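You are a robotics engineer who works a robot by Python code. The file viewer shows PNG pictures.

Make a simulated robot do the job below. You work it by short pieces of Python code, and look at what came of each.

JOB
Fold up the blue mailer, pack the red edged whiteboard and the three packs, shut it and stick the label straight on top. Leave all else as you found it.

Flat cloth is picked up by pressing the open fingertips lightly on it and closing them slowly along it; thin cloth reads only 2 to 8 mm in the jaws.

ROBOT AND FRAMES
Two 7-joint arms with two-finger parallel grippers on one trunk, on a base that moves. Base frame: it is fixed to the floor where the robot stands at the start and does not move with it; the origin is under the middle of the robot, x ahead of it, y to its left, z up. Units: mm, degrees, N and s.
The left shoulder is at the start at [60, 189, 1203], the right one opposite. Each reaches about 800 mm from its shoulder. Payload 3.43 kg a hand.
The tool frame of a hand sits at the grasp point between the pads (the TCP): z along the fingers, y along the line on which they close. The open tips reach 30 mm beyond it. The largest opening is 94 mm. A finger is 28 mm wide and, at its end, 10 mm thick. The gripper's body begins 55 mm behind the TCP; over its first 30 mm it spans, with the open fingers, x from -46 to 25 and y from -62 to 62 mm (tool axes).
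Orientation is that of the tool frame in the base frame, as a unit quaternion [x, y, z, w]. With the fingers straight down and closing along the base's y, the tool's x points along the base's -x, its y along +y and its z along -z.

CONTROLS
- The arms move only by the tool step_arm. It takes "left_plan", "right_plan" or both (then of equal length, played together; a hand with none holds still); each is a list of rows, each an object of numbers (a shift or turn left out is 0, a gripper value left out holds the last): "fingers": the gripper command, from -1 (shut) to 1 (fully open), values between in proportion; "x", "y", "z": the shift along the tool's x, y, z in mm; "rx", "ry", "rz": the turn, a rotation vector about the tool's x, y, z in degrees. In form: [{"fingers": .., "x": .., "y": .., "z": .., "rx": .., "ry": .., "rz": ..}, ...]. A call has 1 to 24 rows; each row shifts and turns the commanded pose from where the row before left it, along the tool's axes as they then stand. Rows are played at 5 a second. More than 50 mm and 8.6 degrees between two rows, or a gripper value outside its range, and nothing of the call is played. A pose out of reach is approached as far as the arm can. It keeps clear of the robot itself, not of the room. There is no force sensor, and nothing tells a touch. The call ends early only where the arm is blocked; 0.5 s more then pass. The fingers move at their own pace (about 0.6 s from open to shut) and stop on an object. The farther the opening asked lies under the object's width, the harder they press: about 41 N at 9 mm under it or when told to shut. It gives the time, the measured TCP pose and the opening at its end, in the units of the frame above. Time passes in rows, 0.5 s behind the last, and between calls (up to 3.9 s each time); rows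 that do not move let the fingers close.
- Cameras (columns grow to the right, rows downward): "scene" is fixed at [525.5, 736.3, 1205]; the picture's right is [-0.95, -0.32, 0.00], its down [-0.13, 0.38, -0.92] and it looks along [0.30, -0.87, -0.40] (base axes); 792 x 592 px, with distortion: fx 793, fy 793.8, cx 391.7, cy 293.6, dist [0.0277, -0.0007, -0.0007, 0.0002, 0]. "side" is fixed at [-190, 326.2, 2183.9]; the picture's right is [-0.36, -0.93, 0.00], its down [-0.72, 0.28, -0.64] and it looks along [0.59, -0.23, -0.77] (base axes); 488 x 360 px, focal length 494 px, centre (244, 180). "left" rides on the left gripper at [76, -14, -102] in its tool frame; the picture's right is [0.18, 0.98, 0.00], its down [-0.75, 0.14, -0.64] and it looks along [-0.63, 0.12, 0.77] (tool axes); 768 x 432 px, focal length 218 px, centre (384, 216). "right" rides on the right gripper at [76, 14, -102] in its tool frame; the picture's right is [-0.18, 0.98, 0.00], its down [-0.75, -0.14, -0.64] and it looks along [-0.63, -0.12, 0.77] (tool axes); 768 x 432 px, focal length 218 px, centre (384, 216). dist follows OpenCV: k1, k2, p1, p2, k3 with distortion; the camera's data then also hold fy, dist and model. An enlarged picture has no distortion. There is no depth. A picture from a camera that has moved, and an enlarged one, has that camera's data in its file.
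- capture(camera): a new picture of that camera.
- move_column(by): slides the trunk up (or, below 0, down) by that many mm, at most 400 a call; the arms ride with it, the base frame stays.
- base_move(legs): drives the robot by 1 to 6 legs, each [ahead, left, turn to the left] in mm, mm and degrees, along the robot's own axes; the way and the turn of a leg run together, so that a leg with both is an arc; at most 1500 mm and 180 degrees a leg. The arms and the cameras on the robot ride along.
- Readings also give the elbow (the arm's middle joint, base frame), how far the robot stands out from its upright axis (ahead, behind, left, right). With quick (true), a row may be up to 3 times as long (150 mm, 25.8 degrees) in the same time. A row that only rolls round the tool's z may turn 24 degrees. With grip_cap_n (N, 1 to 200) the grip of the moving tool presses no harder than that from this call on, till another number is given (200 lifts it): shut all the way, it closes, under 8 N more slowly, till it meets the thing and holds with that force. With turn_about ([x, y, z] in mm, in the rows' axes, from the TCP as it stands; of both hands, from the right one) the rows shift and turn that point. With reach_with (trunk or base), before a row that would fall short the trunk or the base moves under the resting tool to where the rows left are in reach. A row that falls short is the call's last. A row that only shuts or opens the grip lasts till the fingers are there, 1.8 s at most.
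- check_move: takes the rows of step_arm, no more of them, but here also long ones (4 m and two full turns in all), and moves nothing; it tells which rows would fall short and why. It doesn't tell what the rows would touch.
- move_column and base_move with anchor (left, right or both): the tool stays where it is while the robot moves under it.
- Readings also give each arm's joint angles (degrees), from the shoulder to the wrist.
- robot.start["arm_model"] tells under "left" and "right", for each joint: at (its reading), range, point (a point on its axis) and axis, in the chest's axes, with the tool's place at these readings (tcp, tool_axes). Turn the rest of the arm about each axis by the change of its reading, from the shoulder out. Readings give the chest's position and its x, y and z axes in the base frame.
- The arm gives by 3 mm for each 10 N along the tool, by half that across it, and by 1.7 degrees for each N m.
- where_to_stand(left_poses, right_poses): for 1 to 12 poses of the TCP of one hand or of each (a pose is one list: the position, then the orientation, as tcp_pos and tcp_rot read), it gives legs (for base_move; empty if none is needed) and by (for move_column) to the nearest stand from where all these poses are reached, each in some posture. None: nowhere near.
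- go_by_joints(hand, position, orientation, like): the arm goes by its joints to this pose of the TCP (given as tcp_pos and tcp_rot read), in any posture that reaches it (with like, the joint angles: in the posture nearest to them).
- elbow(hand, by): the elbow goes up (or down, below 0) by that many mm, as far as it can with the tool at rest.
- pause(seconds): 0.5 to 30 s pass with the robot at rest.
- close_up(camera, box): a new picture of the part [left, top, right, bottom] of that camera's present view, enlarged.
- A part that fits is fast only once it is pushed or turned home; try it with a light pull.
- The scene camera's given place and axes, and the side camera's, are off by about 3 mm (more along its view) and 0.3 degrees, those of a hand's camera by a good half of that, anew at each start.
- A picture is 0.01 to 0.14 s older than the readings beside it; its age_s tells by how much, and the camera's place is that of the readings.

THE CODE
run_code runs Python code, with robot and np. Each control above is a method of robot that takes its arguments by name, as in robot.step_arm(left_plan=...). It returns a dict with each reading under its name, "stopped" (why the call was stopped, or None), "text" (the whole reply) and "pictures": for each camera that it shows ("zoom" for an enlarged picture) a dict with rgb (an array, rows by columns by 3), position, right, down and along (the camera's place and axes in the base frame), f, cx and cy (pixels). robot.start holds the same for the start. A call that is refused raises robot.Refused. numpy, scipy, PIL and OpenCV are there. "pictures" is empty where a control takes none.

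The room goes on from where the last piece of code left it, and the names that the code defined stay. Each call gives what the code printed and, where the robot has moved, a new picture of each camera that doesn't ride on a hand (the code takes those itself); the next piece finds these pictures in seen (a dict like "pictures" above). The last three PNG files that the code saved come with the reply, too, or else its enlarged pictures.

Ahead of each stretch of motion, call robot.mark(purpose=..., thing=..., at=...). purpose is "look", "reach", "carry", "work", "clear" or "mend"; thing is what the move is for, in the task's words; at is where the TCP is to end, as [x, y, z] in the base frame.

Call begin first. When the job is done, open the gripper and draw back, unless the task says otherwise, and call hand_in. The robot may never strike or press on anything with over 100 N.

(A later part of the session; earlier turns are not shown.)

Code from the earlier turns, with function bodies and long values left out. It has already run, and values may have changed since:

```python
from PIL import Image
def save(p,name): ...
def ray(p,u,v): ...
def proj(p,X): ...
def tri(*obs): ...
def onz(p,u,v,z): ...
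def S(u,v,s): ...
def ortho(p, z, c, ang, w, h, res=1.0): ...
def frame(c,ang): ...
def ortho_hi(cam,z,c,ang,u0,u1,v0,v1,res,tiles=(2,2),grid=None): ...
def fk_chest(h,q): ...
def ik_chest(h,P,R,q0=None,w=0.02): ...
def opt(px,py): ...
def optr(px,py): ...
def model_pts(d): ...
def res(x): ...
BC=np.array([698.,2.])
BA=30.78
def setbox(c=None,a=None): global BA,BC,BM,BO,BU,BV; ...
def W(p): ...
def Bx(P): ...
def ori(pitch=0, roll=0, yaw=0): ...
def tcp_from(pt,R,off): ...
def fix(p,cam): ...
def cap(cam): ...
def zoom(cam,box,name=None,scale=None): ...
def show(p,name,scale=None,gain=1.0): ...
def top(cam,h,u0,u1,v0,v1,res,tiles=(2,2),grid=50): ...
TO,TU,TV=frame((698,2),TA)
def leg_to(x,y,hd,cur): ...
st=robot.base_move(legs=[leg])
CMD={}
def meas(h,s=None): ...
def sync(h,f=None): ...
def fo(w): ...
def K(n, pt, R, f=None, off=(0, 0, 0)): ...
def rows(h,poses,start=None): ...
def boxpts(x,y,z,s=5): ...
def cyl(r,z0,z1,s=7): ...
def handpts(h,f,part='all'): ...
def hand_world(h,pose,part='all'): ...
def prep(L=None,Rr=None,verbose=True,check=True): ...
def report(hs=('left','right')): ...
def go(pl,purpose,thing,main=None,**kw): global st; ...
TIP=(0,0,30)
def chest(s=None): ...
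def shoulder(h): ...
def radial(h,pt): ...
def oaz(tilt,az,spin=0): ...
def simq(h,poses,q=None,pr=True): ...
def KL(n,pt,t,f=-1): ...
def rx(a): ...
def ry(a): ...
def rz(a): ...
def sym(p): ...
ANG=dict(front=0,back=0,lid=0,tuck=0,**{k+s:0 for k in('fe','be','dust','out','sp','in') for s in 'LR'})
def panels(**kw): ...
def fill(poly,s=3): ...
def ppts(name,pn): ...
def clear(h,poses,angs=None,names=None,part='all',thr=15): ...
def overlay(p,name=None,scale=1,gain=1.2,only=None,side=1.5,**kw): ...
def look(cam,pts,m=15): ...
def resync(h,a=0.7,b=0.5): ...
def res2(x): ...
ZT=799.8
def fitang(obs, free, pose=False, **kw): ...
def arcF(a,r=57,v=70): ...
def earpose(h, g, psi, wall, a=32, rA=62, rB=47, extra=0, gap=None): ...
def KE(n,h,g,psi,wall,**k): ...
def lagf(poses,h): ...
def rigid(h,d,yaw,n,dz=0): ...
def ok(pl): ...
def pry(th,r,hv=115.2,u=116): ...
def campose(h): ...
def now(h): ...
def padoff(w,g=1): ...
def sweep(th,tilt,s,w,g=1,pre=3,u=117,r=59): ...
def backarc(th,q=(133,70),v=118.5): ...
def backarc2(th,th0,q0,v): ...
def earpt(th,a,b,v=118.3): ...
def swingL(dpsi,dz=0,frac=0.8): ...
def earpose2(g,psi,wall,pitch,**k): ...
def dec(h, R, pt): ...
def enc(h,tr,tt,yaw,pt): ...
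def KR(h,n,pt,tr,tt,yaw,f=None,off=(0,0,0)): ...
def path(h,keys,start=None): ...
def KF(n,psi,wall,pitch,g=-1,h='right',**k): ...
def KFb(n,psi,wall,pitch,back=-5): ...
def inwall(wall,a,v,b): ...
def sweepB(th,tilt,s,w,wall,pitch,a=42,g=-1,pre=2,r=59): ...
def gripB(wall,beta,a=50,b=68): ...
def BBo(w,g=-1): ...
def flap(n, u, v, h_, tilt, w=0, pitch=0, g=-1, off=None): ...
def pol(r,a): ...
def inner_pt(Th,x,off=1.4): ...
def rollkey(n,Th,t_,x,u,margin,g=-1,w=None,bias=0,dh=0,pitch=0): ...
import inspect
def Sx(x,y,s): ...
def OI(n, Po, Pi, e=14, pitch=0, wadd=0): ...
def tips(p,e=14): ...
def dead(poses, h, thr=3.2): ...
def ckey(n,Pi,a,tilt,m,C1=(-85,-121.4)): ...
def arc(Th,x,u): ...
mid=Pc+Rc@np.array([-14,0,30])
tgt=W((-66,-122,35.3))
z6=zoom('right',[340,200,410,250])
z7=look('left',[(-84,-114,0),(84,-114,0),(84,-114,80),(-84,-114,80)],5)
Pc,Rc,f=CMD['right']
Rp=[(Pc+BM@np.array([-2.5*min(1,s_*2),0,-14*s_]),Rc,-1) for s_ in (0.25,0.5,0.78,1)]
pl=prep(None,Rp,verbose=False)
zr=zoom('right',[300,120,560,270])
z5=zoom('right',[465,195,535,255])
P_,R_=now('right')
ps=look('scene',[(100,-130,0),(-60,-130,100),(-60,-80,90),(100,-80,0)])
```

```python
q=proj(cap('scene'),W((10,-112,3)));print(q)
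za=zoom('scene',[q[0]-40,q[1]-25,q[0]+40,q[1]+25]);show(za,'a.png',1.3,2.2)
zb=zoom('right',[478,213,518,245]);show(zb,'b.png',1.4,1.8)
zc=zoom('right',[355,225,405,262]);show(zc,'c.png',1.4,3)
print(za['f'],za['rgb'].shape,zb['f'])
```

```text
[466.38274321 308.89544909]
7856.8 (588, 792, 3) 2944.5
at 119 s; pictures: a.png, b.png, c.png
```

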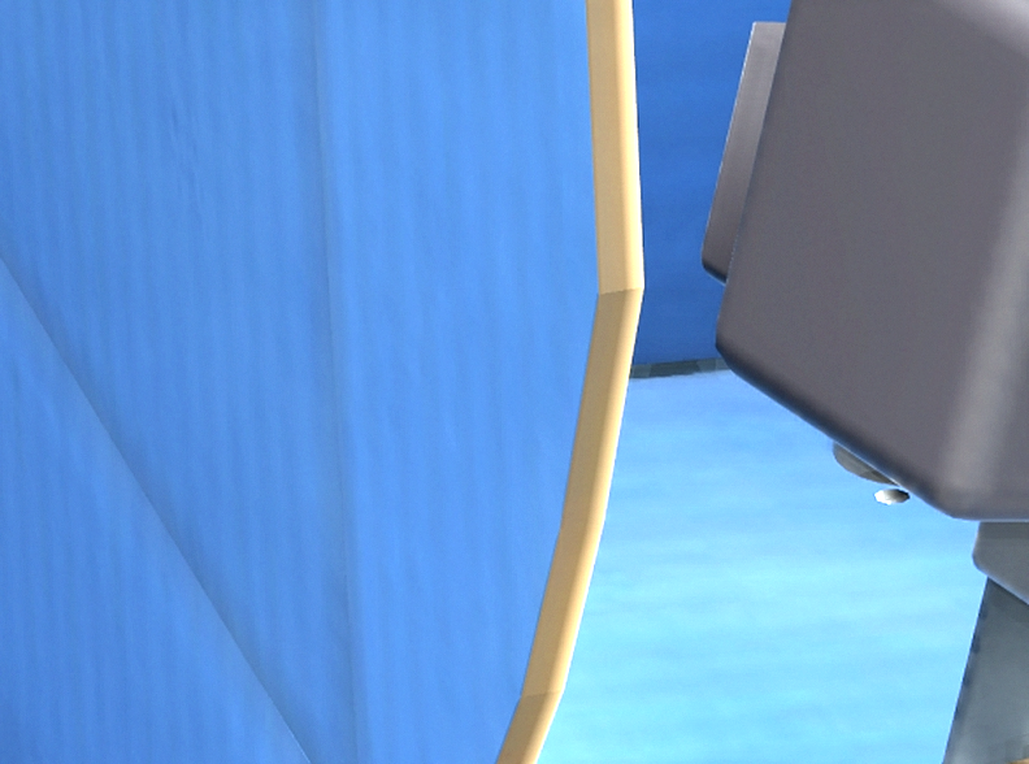

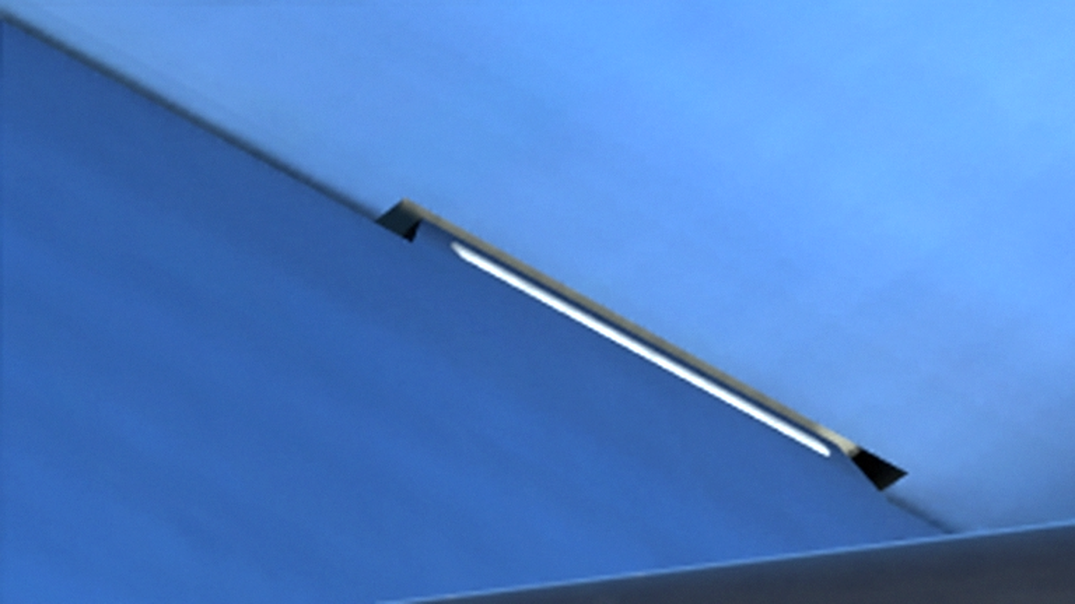

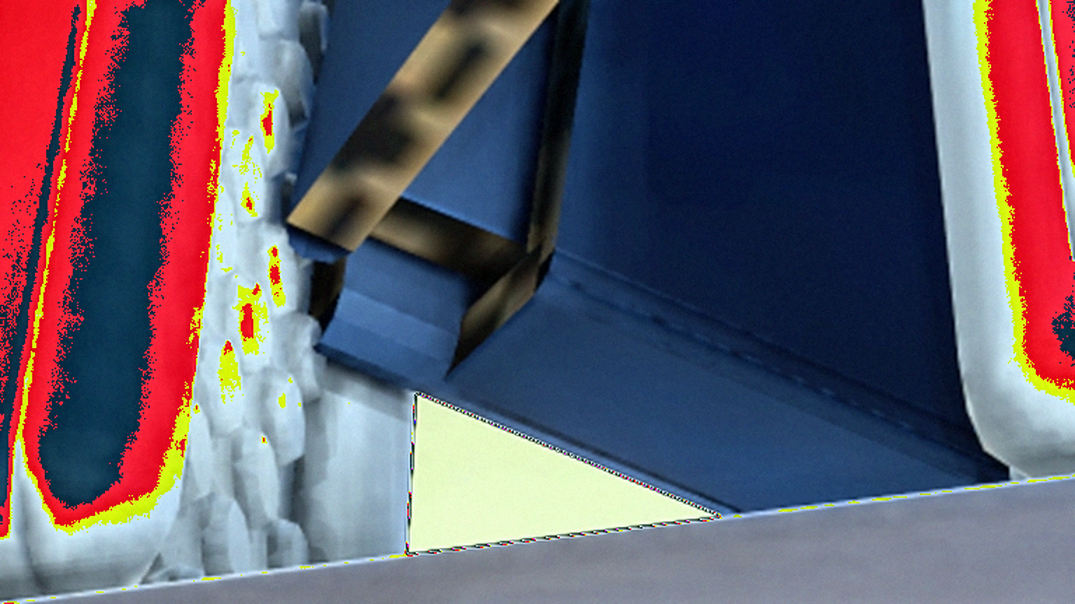

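```python
import linecache
ks_=[k for k in linecache.cache if k.startswith('code')]
ks_.sort(key=lambda k:int(k[4:]))
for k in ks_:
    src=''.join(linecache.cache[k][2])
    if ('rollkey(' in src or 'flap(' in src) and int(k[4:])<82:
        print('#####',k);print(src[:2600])
```

```text
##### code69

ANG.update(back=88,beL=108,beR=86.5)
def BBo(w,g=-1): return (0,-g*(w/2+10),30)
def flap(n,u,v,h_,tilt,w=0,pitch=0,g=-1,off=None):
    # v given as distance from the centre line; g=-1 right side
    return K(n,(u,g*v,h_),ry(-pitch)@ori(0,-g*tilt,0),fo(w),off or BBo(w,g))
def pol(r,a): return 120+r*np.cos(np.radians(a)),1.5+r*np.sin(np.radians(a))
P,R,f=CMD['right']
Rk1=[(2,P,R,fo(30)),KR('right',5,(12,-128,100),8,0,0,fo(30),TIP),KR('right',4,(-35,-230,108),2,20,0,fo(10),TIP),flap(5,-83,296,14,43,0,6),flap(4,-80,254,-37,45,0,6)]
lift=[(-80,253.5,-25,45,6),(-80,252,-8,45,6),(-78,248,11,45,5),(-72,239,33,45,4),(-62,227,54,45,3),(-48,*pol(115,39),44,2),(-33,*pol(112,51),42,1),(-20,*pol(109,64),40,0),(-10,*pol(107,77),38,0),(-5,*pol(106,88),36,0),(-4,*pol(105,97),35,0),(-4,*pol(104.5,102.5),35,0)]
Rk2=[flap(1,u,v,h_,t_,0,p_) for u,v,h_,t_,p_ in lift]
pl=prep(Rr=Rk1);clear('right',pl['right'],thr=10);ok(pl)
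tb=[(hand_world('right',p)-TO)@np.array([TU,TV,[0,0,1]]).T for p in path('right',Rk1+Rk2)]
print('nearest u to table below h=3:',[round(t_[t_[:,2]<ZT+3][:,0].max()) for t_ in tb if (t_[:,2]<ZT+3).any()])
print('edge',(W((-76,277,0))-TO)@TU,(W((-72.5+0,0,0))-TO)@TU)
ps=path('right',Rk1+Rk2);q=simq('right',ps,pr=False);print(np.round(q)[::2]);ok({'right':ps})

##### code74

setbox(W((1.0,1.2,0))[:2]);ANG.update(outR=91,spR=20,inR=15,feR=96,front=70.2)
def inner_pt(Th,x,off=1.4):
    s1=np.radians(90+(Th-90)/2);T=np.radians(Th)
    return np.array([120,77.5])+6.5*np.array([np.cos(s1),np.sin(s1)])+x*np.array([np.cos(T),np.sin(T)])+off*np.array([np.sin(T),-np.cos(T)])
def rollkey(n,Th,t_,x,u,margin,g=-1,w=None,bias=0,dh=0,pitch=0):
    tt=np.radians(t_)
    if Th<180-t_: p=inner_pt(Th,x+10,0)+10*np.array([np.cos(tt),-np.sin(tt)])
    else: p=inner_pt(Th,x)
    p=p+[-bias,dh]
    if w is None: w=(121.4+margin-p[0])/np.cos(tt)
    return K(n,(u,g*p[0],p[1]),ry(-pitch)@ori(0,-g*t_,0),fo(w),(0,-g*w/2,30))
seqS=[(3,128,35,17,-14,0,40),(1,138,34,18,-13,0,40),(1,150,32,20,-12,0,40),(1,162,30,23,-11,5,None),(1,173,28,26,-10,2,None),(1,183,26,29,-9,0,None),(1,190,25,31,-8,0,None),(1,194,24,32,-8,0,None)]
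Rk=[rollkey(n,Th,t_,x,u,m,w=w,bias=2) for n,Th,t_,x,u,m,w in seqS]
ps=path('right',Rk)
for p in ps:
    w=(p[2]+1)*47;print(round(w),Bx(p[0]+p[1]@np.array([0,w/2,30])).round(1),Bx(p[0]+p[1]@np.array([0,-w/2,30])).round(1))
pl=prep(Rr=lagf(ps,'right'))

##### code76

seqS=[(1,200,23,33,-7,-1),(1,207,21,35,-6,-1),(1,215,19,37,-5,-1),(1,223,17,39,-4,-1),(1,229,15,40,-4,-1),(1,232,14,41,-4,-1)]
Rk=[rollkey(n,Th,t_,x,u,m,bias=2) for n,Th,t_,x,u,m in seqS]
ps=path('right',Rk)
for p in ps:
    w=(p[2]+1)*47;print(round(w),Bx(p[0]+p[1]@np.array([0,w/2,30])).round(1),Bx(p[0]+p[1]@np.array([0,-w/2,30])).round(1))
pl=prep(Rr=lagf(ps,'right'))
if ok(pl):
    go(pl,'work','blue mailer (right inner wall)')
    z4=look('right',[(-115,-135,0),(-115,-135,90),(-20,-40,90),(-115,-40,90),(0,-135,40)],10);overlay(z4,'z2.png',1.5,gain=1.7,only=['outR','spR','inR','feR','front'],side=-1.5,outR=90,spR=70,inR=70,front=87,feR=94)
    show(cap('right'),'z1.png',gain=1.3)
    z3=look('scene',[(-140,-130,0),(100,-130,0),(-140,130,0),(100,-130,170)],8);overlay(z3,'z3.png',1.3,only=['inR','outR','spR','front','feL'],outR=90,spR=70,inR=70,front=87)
at 119 s; pictures: none, as the robot has not moved
```

```python
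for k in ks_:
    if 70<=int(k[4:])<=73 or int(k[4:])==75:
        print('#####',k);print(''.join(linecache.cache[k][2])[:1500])
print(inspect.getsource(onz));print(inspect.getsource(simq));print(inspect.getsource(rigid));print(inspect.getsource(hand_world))
p1=look('scene',[(-120,-160,0),(120,-160,180),(-120,290,0),(120,290,180),(-120,-160,180),(120,290,0)]);ANG.update(outR=90,spR=92,inR=88,feR=90,beR=90,front=87.5);overlay(p1,'c.png',1.5)
print(BA,[round((W(p)-TO)@TU+127.5,1) for p in [(-85,-120,0),(-85,120,0),(-78,275,0)]])
```

```text
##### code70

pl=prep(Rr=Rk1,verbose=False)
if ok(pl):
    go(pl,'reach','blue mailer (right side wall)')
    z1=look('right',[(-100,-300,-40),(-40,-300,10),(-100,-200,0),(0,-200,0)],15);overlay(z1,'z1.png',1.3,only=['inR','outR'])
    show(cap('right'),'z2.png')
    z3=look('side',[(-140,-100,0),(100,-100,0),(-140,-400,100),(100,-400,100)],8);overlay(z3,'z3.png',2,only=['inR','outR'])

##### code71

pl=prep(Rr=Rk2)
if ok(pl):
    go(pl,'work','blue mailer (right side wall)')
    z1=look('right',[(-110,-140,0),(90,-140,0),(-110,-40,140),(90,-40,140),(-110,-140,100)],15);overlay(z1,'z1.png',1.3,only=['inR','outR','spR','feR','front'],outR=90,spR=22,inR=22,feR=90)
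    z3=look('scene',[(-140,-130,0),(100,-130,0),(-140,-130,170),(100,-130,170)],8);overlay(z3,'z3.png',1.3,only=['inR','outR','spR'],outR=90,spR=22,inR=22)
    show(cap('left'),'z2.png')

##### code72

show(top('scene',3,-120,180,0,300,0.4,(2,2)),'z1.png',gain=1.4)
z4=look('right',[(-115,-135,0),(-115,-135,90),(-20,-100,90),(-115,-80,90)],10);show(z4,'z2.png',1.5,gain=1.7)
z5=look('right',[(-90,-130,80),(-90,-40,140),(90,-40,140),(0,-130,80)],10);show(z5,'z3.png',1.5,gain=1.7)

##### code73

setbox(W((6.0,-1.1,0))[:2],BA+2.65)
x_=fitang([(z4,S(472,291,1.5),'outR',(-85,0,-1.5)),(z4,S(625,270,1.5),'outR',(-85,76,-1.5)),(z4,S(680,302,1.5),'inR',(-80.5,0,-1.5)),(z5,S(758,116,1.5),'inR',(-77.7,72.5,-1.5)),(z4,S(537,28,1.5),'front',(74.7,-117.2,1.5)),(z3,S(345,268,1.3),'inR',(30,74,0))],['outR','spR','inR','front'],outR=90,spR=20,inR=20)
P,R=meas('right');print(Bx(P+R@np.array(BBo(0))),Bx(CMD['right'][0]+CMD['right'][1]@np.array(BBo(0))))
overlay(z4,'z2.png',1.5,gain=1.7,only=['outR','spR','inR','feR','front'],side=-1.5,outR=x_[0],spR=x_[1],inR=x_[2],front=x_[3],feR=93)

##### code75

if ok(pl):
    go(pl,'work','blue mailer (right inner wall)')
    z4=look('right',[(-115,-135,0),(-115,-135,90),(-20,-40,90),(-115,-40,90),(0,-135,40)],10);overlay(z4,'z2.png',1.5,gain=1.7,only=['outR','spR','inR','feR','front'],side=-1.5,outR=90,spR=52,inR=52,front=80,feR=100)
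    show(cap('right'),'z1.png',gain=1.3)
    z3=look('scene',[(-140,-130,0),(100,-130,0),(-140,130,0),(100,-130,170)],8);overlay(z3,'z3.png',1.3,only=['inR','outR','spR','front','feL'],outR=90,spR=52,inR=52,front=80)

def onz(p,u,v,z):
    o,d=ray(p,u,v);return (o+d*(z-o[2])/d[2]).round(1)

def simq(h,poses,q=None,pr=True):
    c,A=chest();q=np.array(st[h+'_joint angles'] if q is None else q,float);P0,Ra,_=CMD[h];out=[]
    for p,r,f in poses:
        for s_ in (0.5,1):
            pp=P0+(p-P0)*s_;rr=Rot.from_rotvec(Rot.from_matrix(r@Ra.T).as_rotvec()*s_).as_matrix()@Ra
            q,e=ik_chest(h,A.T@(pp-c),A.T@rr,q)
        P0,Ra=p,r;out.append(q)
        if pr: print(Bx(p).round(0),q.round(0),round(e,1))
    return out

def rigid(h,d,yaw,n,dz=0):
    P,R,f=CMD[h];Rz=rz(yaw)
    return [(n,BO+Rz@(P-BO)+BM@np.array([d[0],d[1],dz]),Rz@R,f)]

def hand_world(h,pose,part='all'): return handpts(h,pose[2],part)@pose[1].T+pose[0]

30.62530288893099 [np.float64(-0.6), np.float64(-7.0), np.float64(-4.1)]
at 119 s; pictures: c.png
```

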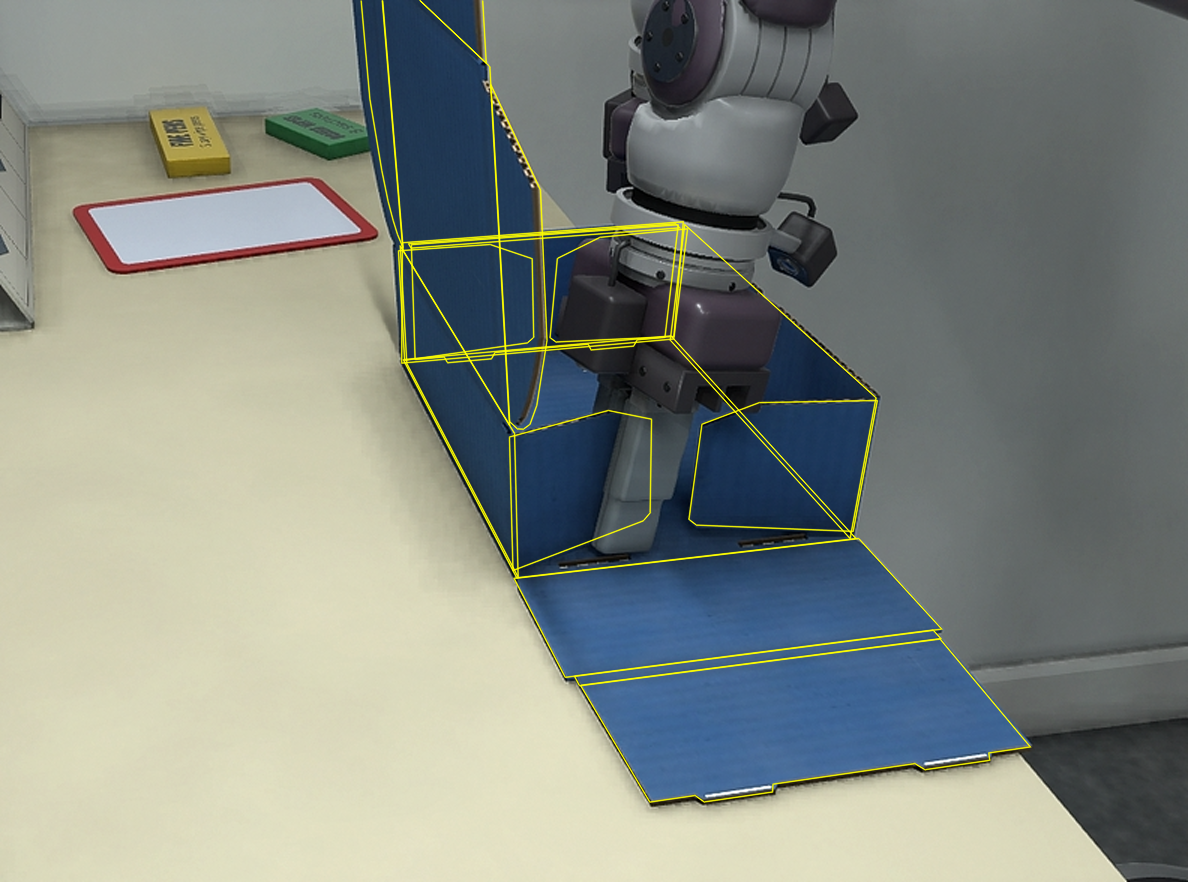

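```python
piv=W((-72,-118,0));YAW=3.0
def about(pose,piv,ang,d=(0,0,0)):
    Rz=rz(ang);return (piv+Rz@(pose[0]-piv)+BM@np.array(d,float),Rz@pose[1],pose[2])
sv=[0.0,0.25,0.65,1.0]
dl=[0.6,1,1,1]
La=[about(CMD['left'],piv,YAW*s_,(0,0,8.5*d_)) for s_,d_ in zip(sv,dl)]
Ra_=[about(CMD['right'],piv,YAW*s_,(-1.5*d_,0.7*d_,4*d_)) for s_,d_ in zip(sv,dl)]
BC0,BA0=BC.copy(),BA
newc=(piv+rz(YAW)@(BO-piv))[:2]
setbox(newc,BA0+YAW)
print([round((W(p)-TO)@TU+127.5,1) for p in [(-85,-120,0),(-85,120,0),(-78,275,0)]])
print(dec('left',BM.T@La[-1][1],Bx(La[-1][0])),Bx(La[-1][0]+La[-1][1]@np.array(TIP)))
P,R,f=La[-1]
Lk=[(1,P,R,fo(15)),KR('left',3,(23,101,48),10,1,15,fo(15),TIP),KR('left',2,(6,93,74),7,0,10,fo(15),TIP),KR('left',2,(-18,84,72),4,0,5,fo(0),TIP),
KR('left',2,(-34,92,58),2,0,0,fo(0),TIP),KR('left',2,(-35,119,63),2,0,0,fo(0),TIP),KR('left',2,(-38,150,92),2,-4,0,fo(0),TIP),
KR('left',4,(-58,250,80),0,-24,0,fo(0),TIP),flap(4,-83,298,12,43,0,6,g=1),flap(4,-80,254,-37,45,0,6,g=1)]
Lb=path('left',Lk,start=La[-1])
pl=prep(La+Lb,Ra_,check=False)
q=simq('left',La+Lb,pr=False)
for p,qq in zip(La+Lb,q): print(Bx(p[0]+p[1]@np.array(TIP)).round(0),np.round(qq),np.round(dec('left',BM.T@p[1],Bx(p[0]))))
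clear('left',Lb,dict(beL=100,feL=102,back=85),['feL','beL','front','dustL','outL','inL','lid'],thr=8)
tb=[(hand_world('left',p)-TO)@np.array([TU,TV,[0,0,1]]).T for p in Lb]
print('nearest u to table below h=3:',[round(t_[t_[:,2]<ZT+3][:,0].max()) for t_ in tb if (t_[:,2]<ZT+3).any()])
print(ok(pl))
```

```text
[np.float64(-0.4), np.float64(-19.4), np.float64(-24.6)]
(np.float64(9.849848848210172), np.float64(6.613942991875846), np.float64(13.940627539728235)) [ 31.00346347 103.28158515   6.64089143]
rows 30 hand gap min 43 at 10
left max step 31.5 mm 5.9 deg lowest body h -19
right max step 2.6 mm 1.2 deg lowest body h 106
[42. 98.  3.] [-14.  46.  39.  81. -63.   7.  92.] [10.  6. 11.]
[40. 99.  7.] [-14.  45.  41.  81. -63.   8.  93.] [10.  6. 12.]
[ 35. 101.   7.] [-14.  43.  43.  81. -64.   8.  95.] [10.  6. 13.]
[ 31. 103.   7.] [-14.  42.  46.  80. -65.   8.  97.] [10.  7. 14.]
[ 31. 103.   7.] [-14.  42.  46.  80. -65.   8.  97.] [10.  7. 14.]
[ 30. 103.  14.] [-13.  41.  43.  83. -64.   6.  95.] [10.  5. 14.]
[ 27. 102.  31.] [-12.  41.  37.  91. -62.   3.  93.] [10.  3. 15.]
[ 23. 101.  48.] [-11.  42.  29.  99. -61.   1.  92.] [10.  1. 15.]
[16. 98. 64.] [-11.  49.  11. 112. -61.   0.  90.] [ 9.  0. 13.]
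[ 6. 93. 74.] [-12.  58. -10. 124.  -3.   2.  30.] [ 7. -0. 10.]
[-6. 87. 73.] [-13.  57. -10. 125.   1.   3.  25.] [ 5. -0.  7.]
[-18.  84.  72.] [-14.  57. -10. 126.   1.   3.  24.] [ 4. -0.  5.]
[-28.  87.  65.] [-15.  58.  -9. 126.   1.   3.  20.] [ 3. -0.  2.]
[-34.  92.  58.] [-14.  59.  -9. 126.   2.   2.  18.] [ 2. -0.  0.]
[-35. 103.  59.] [-12.  58.  -8. 127.   2.   1.  15.] [ 2.  0. -0.]
[-35. 119.  63.] [-10.  57.  -8. 128.   3.   1.  12.] [2. 0. 0.]
[-36. 134.  79.] [ -6.  43.  12. 120.  22.   4. -10.] [ 2. -1.  0.]
[-38. 150.  92.] [ -1.  34.  24. 114.  33.   8. -26.] [ 2. -4. -0.]
[-42. 173.  91.] [  5.  27.  36. 107.  42.  12. -42.] [ 2. -8. -0.]
[-47. 200.  89.] [ 14.  23.  45. 101.  48.  18. -56.] [  1. -13.  -0.]
[-53. 228.  85.] [ 24.  23.  49.  97.  51.  24. -68.] [  0. -19.   0.]
[-58. 250.  80.] [ 32.  24.  51.  93.  52.  29. -76.] [ -1. -24.   0.]
[-65. 269.  68.] [ 38.  30.  51.  88.  50.  35. -81.] [ -4. -29.  -0.]
[-73. 287.  47.] [ 45.  38.  49.  82.  47.  42. -84.] [ -8. -34.  -1.]
[-80. 300.  24.] [ 49.  47.  47.  75.  44.  48. -86.] [-12. -39.  -2.]
[-82. 305.   5.] [ 51.  54.  45.  70.  43.  51. -88.] [-13. -41.  -2.]
[-82. 299. -10.] [ 51.  57.  45.  67.  44.  51. -89.] [-13. -43.  -2.]
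[-81. 286. -24.] [ 49.  60.  46.  66.  46.  50. -90.] [-11. -43.  -2.]
[-80. 271. -36.] [ 47.  62.  47.  65.  49.  49. -91.] [ -9. -44.  -2.]
[-79. 261. -44.] [ 46.  63.  47.  64.  50.  49. -92.] [ -8. -45.  -2.]
0 tip [ 31. 103.   7.] {'beL': -0.0, 'outL': 2.5}
1 tip [ 30. 103.  14.] {'beL': 0.4}
2 tip [ 27. 102.  31.] {'beL': -0.1}
3 tip [ 23. 101.  48.] {'beL': 0.5}
4 tip [16. 98. 64.] {'beL': 0.2}
5 tip [ 6. 93. 74.] {'feL': 7.6, 'beL': 5.8}
6 tip [-6. 87. 73.] {'feL': 4.5}
8 tip [-28.  87.  65.] {'feL': 3.5}
9 tip [-34.  92.  58.] {'feL': -0.3}
10 tip [-35. 103.  59.] {'feL': -0.6}
11 tip [-35. 119.  63.] {'feL': -0.7}
24 tip [-80. 271. -36.] {'inL': 6.2}
25 tip [-79. 261. -44.] {'inL': 4.9}
nearest u to table below h=3: [-145, -144, -142, -139, -138]
left hand would fall short: row 10 (row 10: joint 7 at its end (1 is at the shoulder); short by 11.0 mm and 3.0 degrees; another posture of the arm reaches the last pose; with reach_with the robot looks for a place from which the rows are in reach)
False
at 119 s; pictures: scene, side
```

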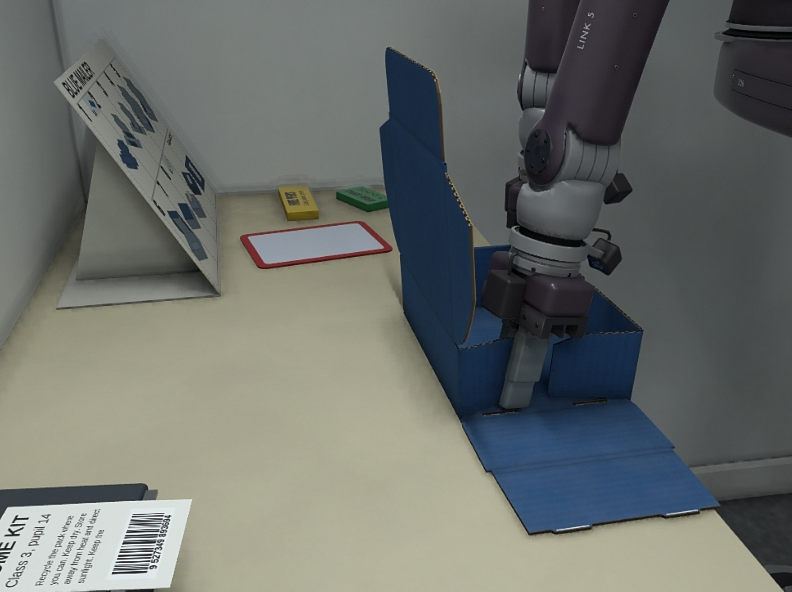

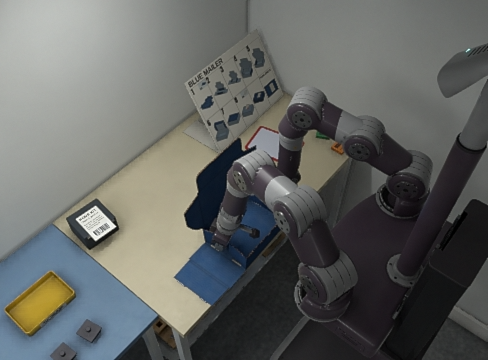

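```python
Lk=[(1,P,R,fo(15)),KR('left',3,(24,101,48),1,3,15,fo(15),TIP),KR('left',2,(7,93,74),-6,2,10,fo(15),TIP),KR('left',2,(-18,84,72),-9,0,5,fo(0),TIP),
KR('left',2,(-34,92,58),-9,0,0,fo(0),TIP),KR('left',2,(-35,119,62),-8,-1,0,fo(0),TIP),KR('left',2,(-38,150,92),-7,-5,0,fo(0),TIP),
KR('left',4,(-58,250,80),-5,-24,0,fo(0),TIP),flap(4,-83,298,12,43,0,6,g=1),flap(4,-80,254,-37,45,0,6,g=1)]
Lb=path('left',Lk,start=La[-1])
pl=prep(La+Lb,Ra_,check=False)
q=simq('left',La+Lb,pr=False)
for p,qq in list(zip(La+Lb,q))[3::2]: print(Bx(p[0]+p[1]@np.array(TIP)).round(0),np.round(qq),np.round(dec('left',BM.T@p[1],Bx(p[0]))))
clear('left',Lb,dict(beL=100,feL=102,back=85),['feL','beL','front','dustL','outL','inL','lid'],thr=8)
clear('left',Lb,dict(back=85),['dustL','lid','tuck'],thr=25)
print(ok(pl))
```

```text
rows 30 hand gap min 42 at 11
left max step 31.7 mm 6.2 deg lowest body h -19
right max step 2.6 mm 1.2 deg lowest body h 106
[ 31. 103.   7.] [-14.  42.  46.  80. -65.   8.  97.] [10.  7. 14.]
[ 30. 103.  14.] [-13.  46.  35.  88. -59.   7.  91.] [ 8.  6. 14.]
[ 24. 101.  48.] [-12.  56.   6. 103. -12.  14.  44.] [ 1.  3. 15.]
[ 7. 93. 74.] [-13.  54.   4. 103.  -4.  26.  32.] [-6.  2. 10.]
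[-18.  84.  72.] [-14.  54.   4. 105.   0.  27.  25.] [-9. -0.  5.]
[-34.  92.  58.] [-14.  54.   6. 107.   0.  22.  19.] [-9. -0.  0.]
[-35. 119.  62.] [ -9.  52.   7. 110.   3.  19.  11.] [-8. -1. -0.]
[-38. 150.  92.] [ -1.  45.   8. 115.  13.  20.  -7.] [-7. -5. -0.]
[-47. 200.  89.] [ 14.  42.  15. 113.  35.  22. -43.] [ -6. -13.  -0.]
[-58. 250.  80.] [ 31.  42.  23. 108.  49.  29. -73.] [ -6. -24.  -0.]
[-73. 287.  47.] [ 44.  52.  24.  98.  49.  39. -87.] [-10. -34.  -1.]
[-82. 305.   5.] [ 51.  65.  23.  87.  46.  47. -93.] [-13. -41.  -2.]
[-81. 286. -24.] [ 49.  70.  24.  83.  50.  47. -96.] [-11. -43.  -2.]
[-79. 261. -44.] [ 46.  73.  25.  81.  54.  45. -98.] [ -8. -45.  -2.]
0 tip [ 31. 103.   7.] {'beL': -0.0, 'outL': 2.5}
1 tip [ 30. 103.  14.] {'beL': -0.0}
2 tip [ 27. 102.  31.] {'beL': -0.2}
3 tip [ 24. 101.  48.] {'beL': 0.2}
4 tip [17. 98. 64.] {'beL': -0.4}
5 tip [ 7. 93. 74.] {'beL': 4.1}
6 tip [-6. 87. 73.] {'beL': 7.8}
8 tip [-28.  86.  65.] {'feL': 3.4}
9 tip [-34.  92.  58.] {'feL': -0.3}
10 tip [-35. 103.  59.] {'feL': -0.7}
11 tip [-35. 119.  62.] {'feL': -0.9}
24 tip [-80. 271. -36.] {'inL': 6.2}
25 tip [-79. 261. -44.] {'inL': 4.9}
3 tip [ 24. 101.  48.] {'lid': 24.9}
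True
at 119 s; pictures: scene, side
```

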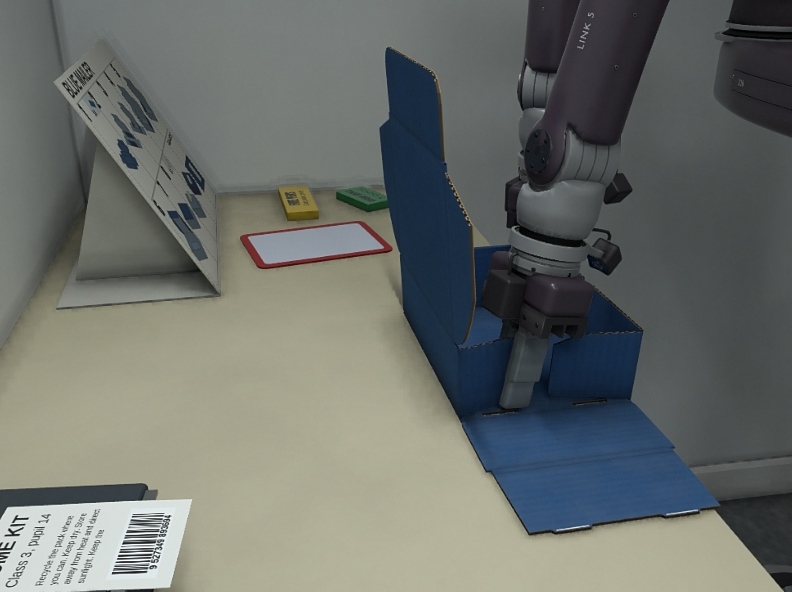

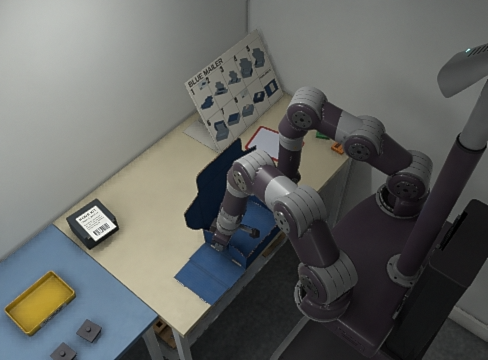

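```python
pl=prep(La,Ra_,verbose=False)
if ok(pl): go(pl,'work','blue mailer: turn it so the left flap overhangs',main='left',grip_cap_n=200)
p1=look('scene',[(-120,-160,0),(120,-160,180),(-120,290,0),(120,290,180),(-120,-160,180),(120,290,0)]);overlay(p1,'c.png',1.5)
zr=zoom('right',[300,120,560,270]);overlay(zr,'a.png',1.4,2.0,only=['outR','spR','inR','front','base'],side=-1.4)
```

```text
left box [ 30.6 101.7  35.2] meas-cmd [ 5.4  0.3 -0.8] [-0.1 -0.2 -0. ] grip 6.3 q [-14.  40.  48.  79. -65.   8.  97.]
right box [ -76.5 -108.3   55.5] meas-cmd [1.3 1.  0.3] [ 1.  -0.3  0.1] grip 21.8 q [-18.  58.   3. 120. 138.  -2. -76.]
at 120 s; pictures: scene, side, c.png, a.png
```

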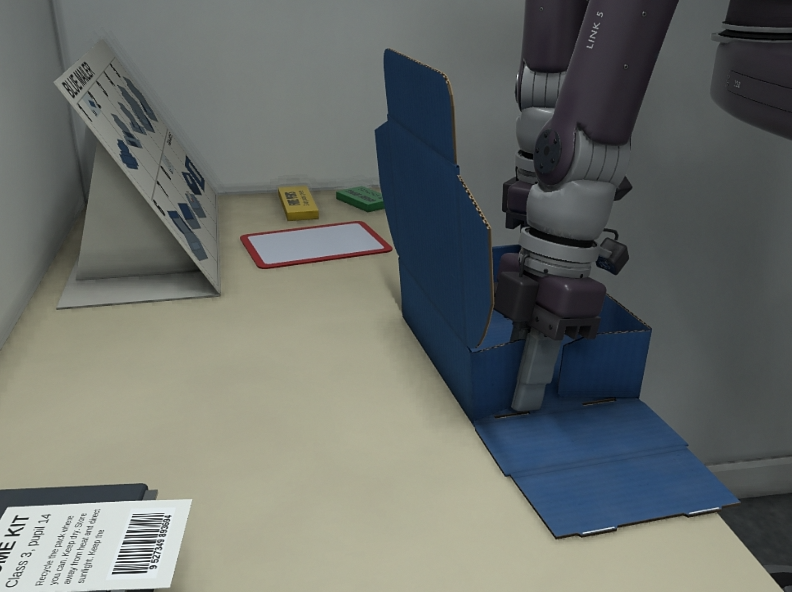

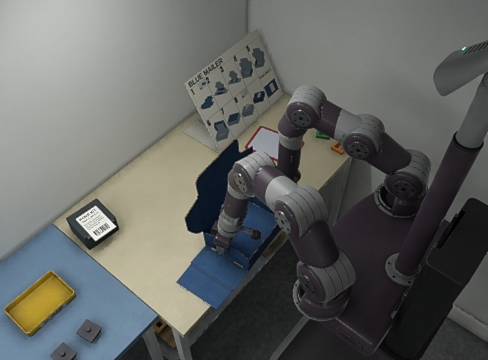

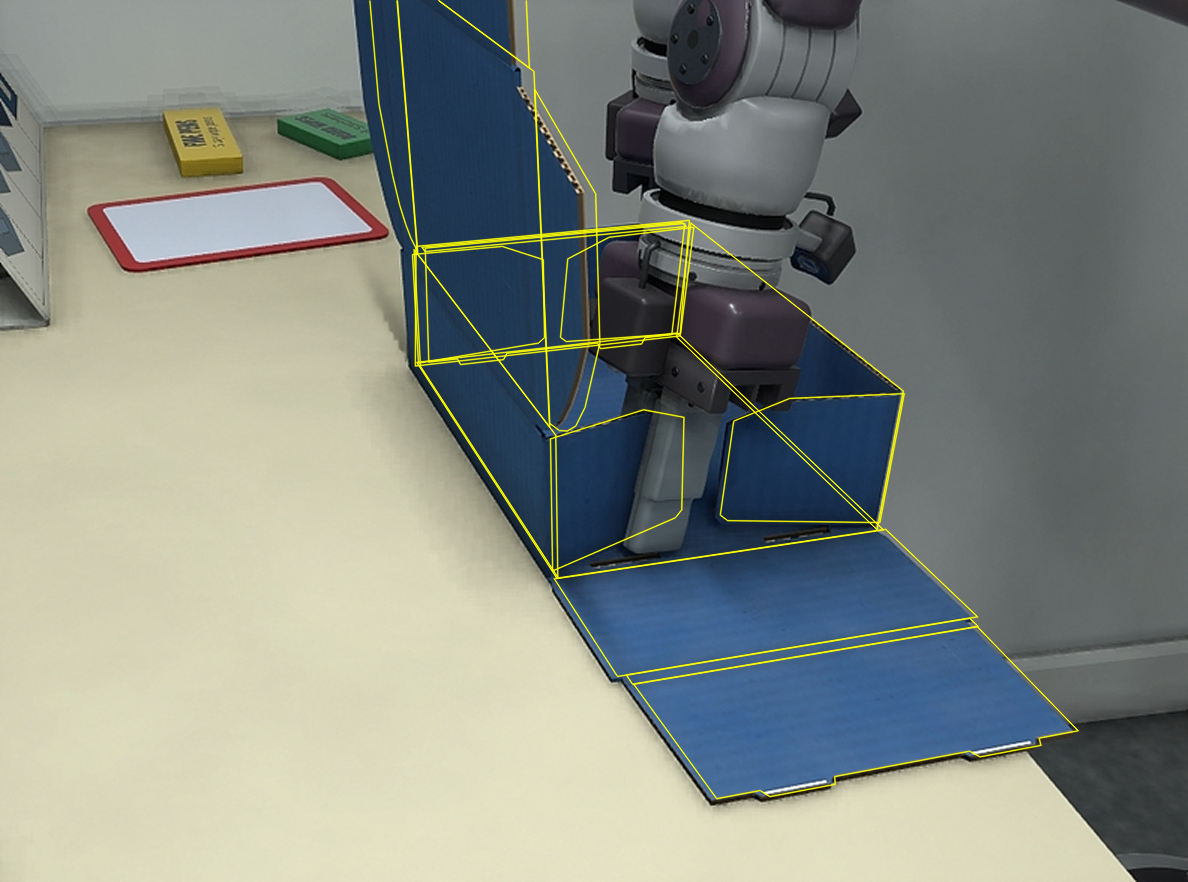

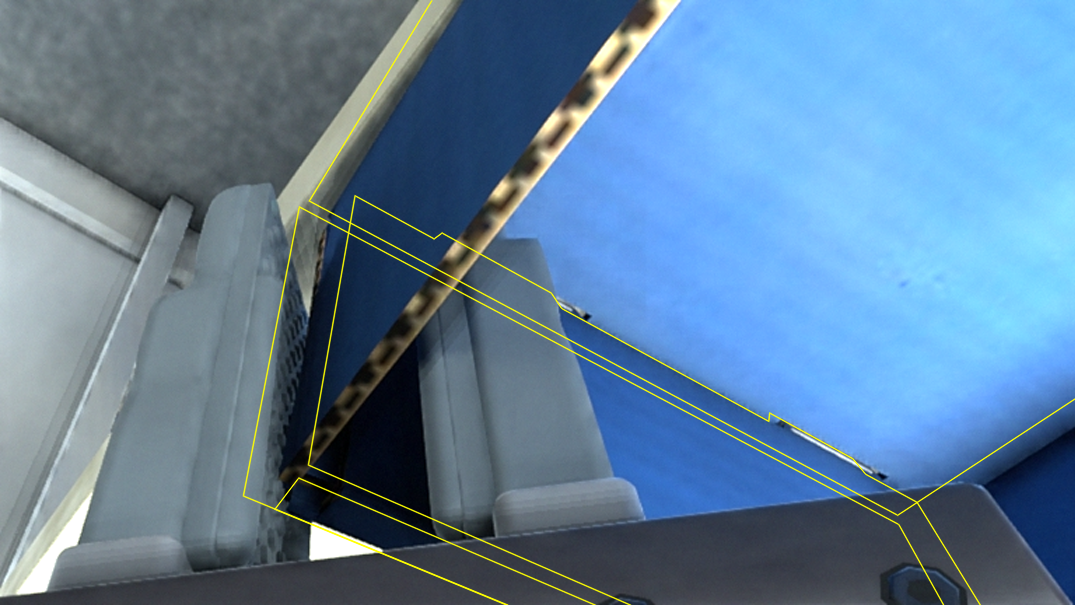

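```python
setbox(W((3.4,0.5,0))[:2],BA+0.45)
P,R,f=CMD['left']
Lk=[(1,P,R,fo(15)),KR('left',3,(23,101,48),1,3,15,fo(15),TIP),KR('left',2,(6,93,74),-6,2,10,fo(15),TIP),KR('left',2,(-18,84,72),-9,0,5,fo(0),TIP),
KR('left',2,(-34,92,58),-9,0,0,fo(0),TIP),KR('left',2,(-35,120,61),-8,-1,0,fo(0),TIP),KR('left',2,(-38,150,92),-7,-5,0,fo(0),TIP),
KR('left',4,(-58,250,80),-5,-24,0,fo(0),TIP),flap(4,-85,298,12,43,0,6,g=1),flap(4,-82,254,-37,45,0,6,g=1)]
Lb=path('left',Lk)
pl=prep(Lb[:15],None)
if ok(pl): go(pl,'work','blue mailer: left front ear')
p1=look('scene',[(-120,-130,0),(120,-130,100),(-120,150,0),(120,150,100)]);overlay(p1,'c.png',1.5,beL=90,feL=92,back=85,only=['beL','feL','front','back','base','inR']);show(p1,'b.png',1.5,1.3)
show(cap('left'),'a.png',1.4,1.5)
```

```text
rows 15 hand gap min 43 at 7
left max step 25.0 mm 4.5 deg lowest body h 84
every row is in reach
left box [-35.  177.8 120.8] meas-cmd [2.7 1.2 0.2] [-0.5 -0.3 -0. ] grip 0.1 q [  6.  47.   3. 120.  26.  19. -26.]
right box [ -80.  -107.3   56.3] meas-cmd [2.  1.8 1.1] [ 0.9 -0.9  0.1] grip 21.4 q [-18.  57.   5. 119. 136.  -2. -74.]
at 123 s; pictures: scene, side, c.png, b.png, a.png
```

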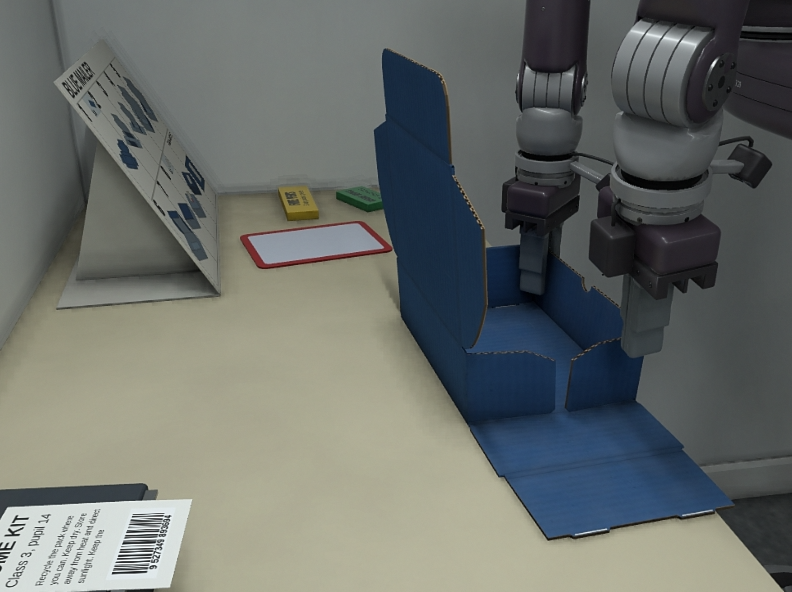

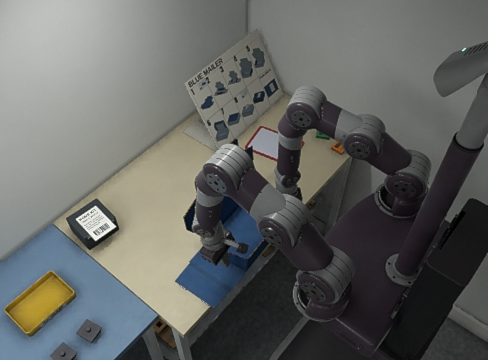

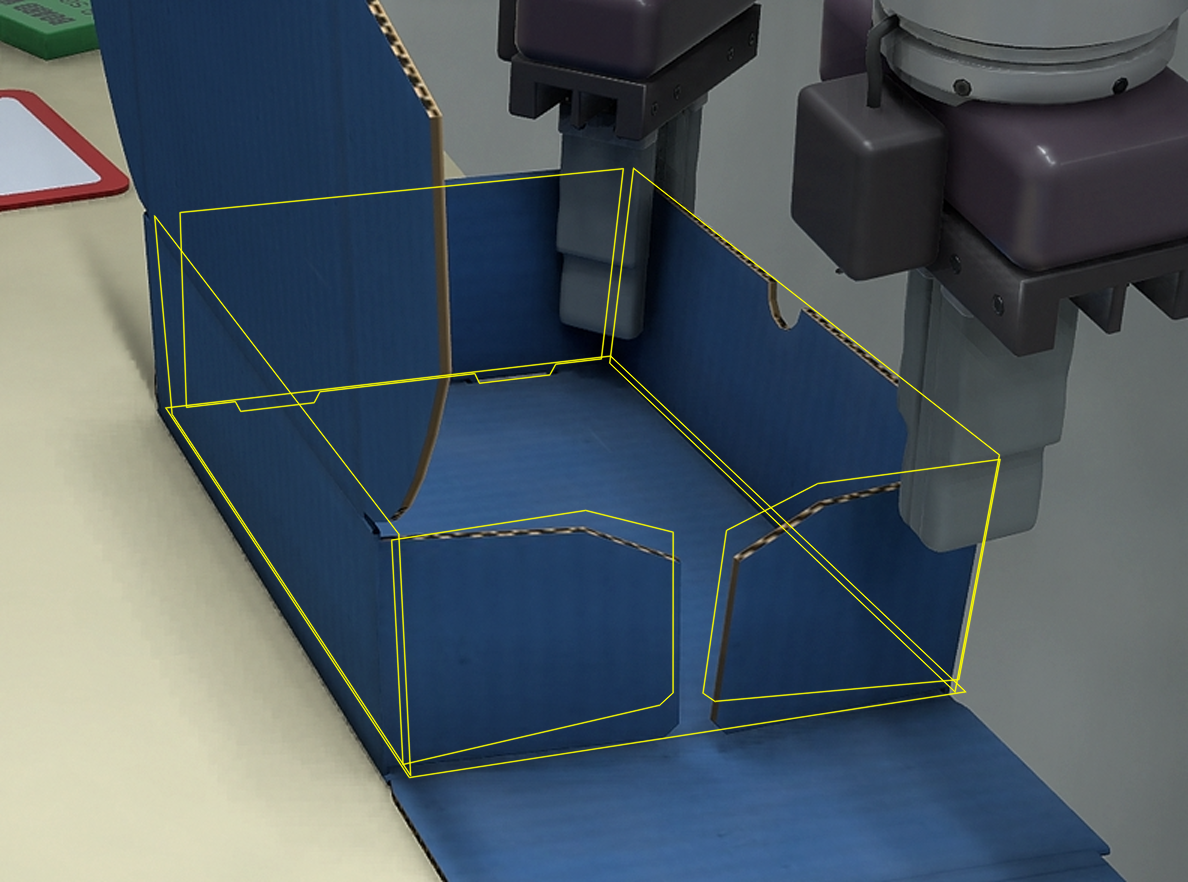

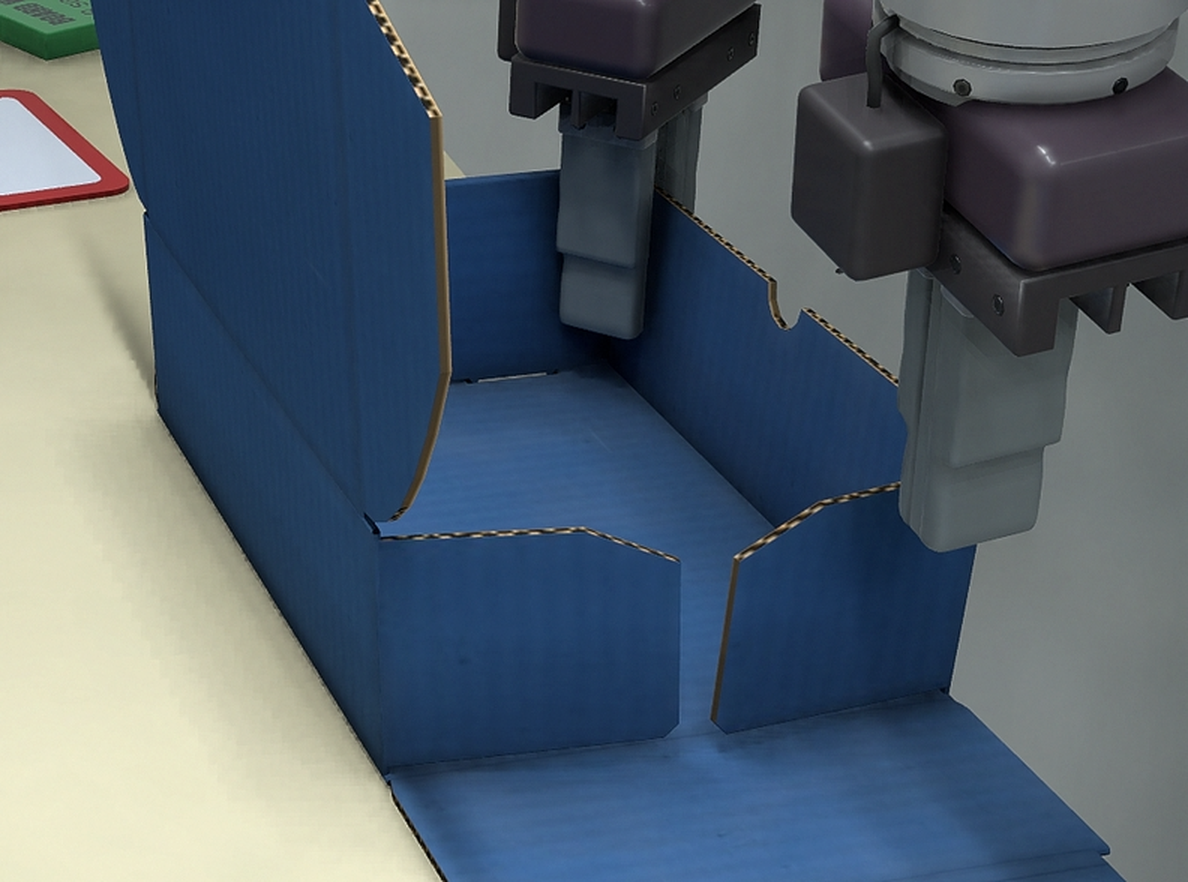

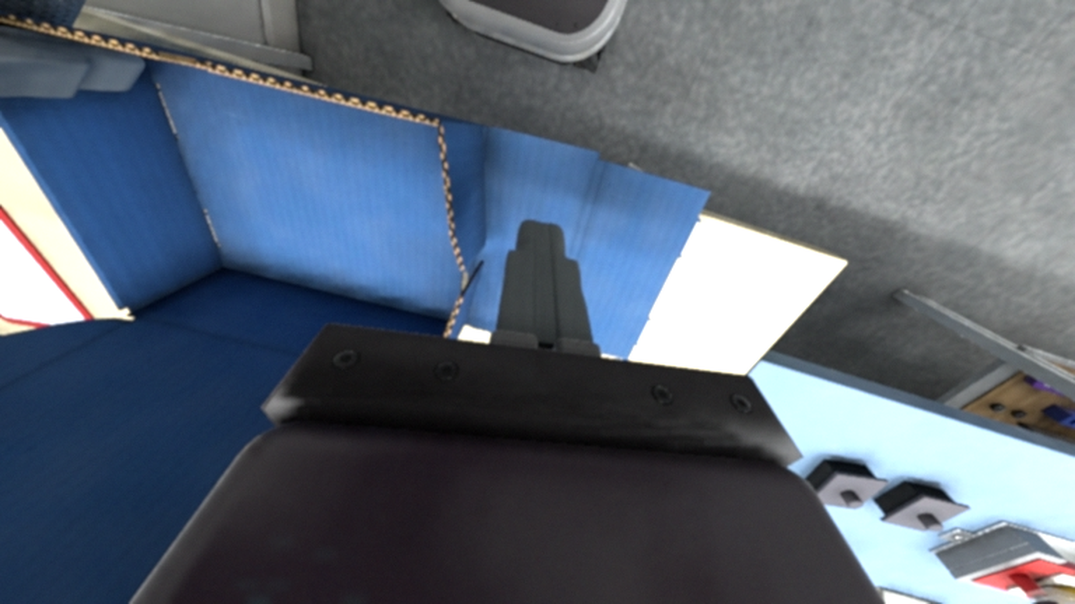

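```python
sc=cap('scene')
q=proj(sc,W((-42,-113,3)));za=zoom('scene',[q[0]-28,q[1]-14,q[0]+28,q[1]+14]);
q=proj(sc,W((-42,277,3)));zb=zoom('scene',[q[0]-42,q[1]-20,q[0]+42,q[1]+20]);
a=np.clip(np.asarray(za['rgb'])*2.0,0,255).astype('uint8');b=np.clip(np.asarray(zb['rgb'])*1.4,0,255).astype('uint8')
Image.fromarray(np.vstack([a[150:450],b[150:450]])).resize((1188,900)).save('a.png')
print(za['f'],zb['f'],np.linalg.norm(W((-42,-113,3))-sc['position']),np.linalg.norm(W((-42,277,3))-sc['position']))
zl=look('left',[(-70,-113,0),(70,-113,0),(70,-113,20),(-70,-113,20)],6);show(zl,'b.png',1.4,2.0)
p1=look('scene',[(-120,-160,0),(120,-160,180),(-120,290,0),(120,290,180),(-120,-160,180),(120,290,0)]);overlay(p1,'c.png',1.5,beL=80,feL=80,back=85)
```

```text
11224.0 7571.0 964.3617684419082 675.3638595594135
at 123 s; pictures: a.png, b.png, c.png
```

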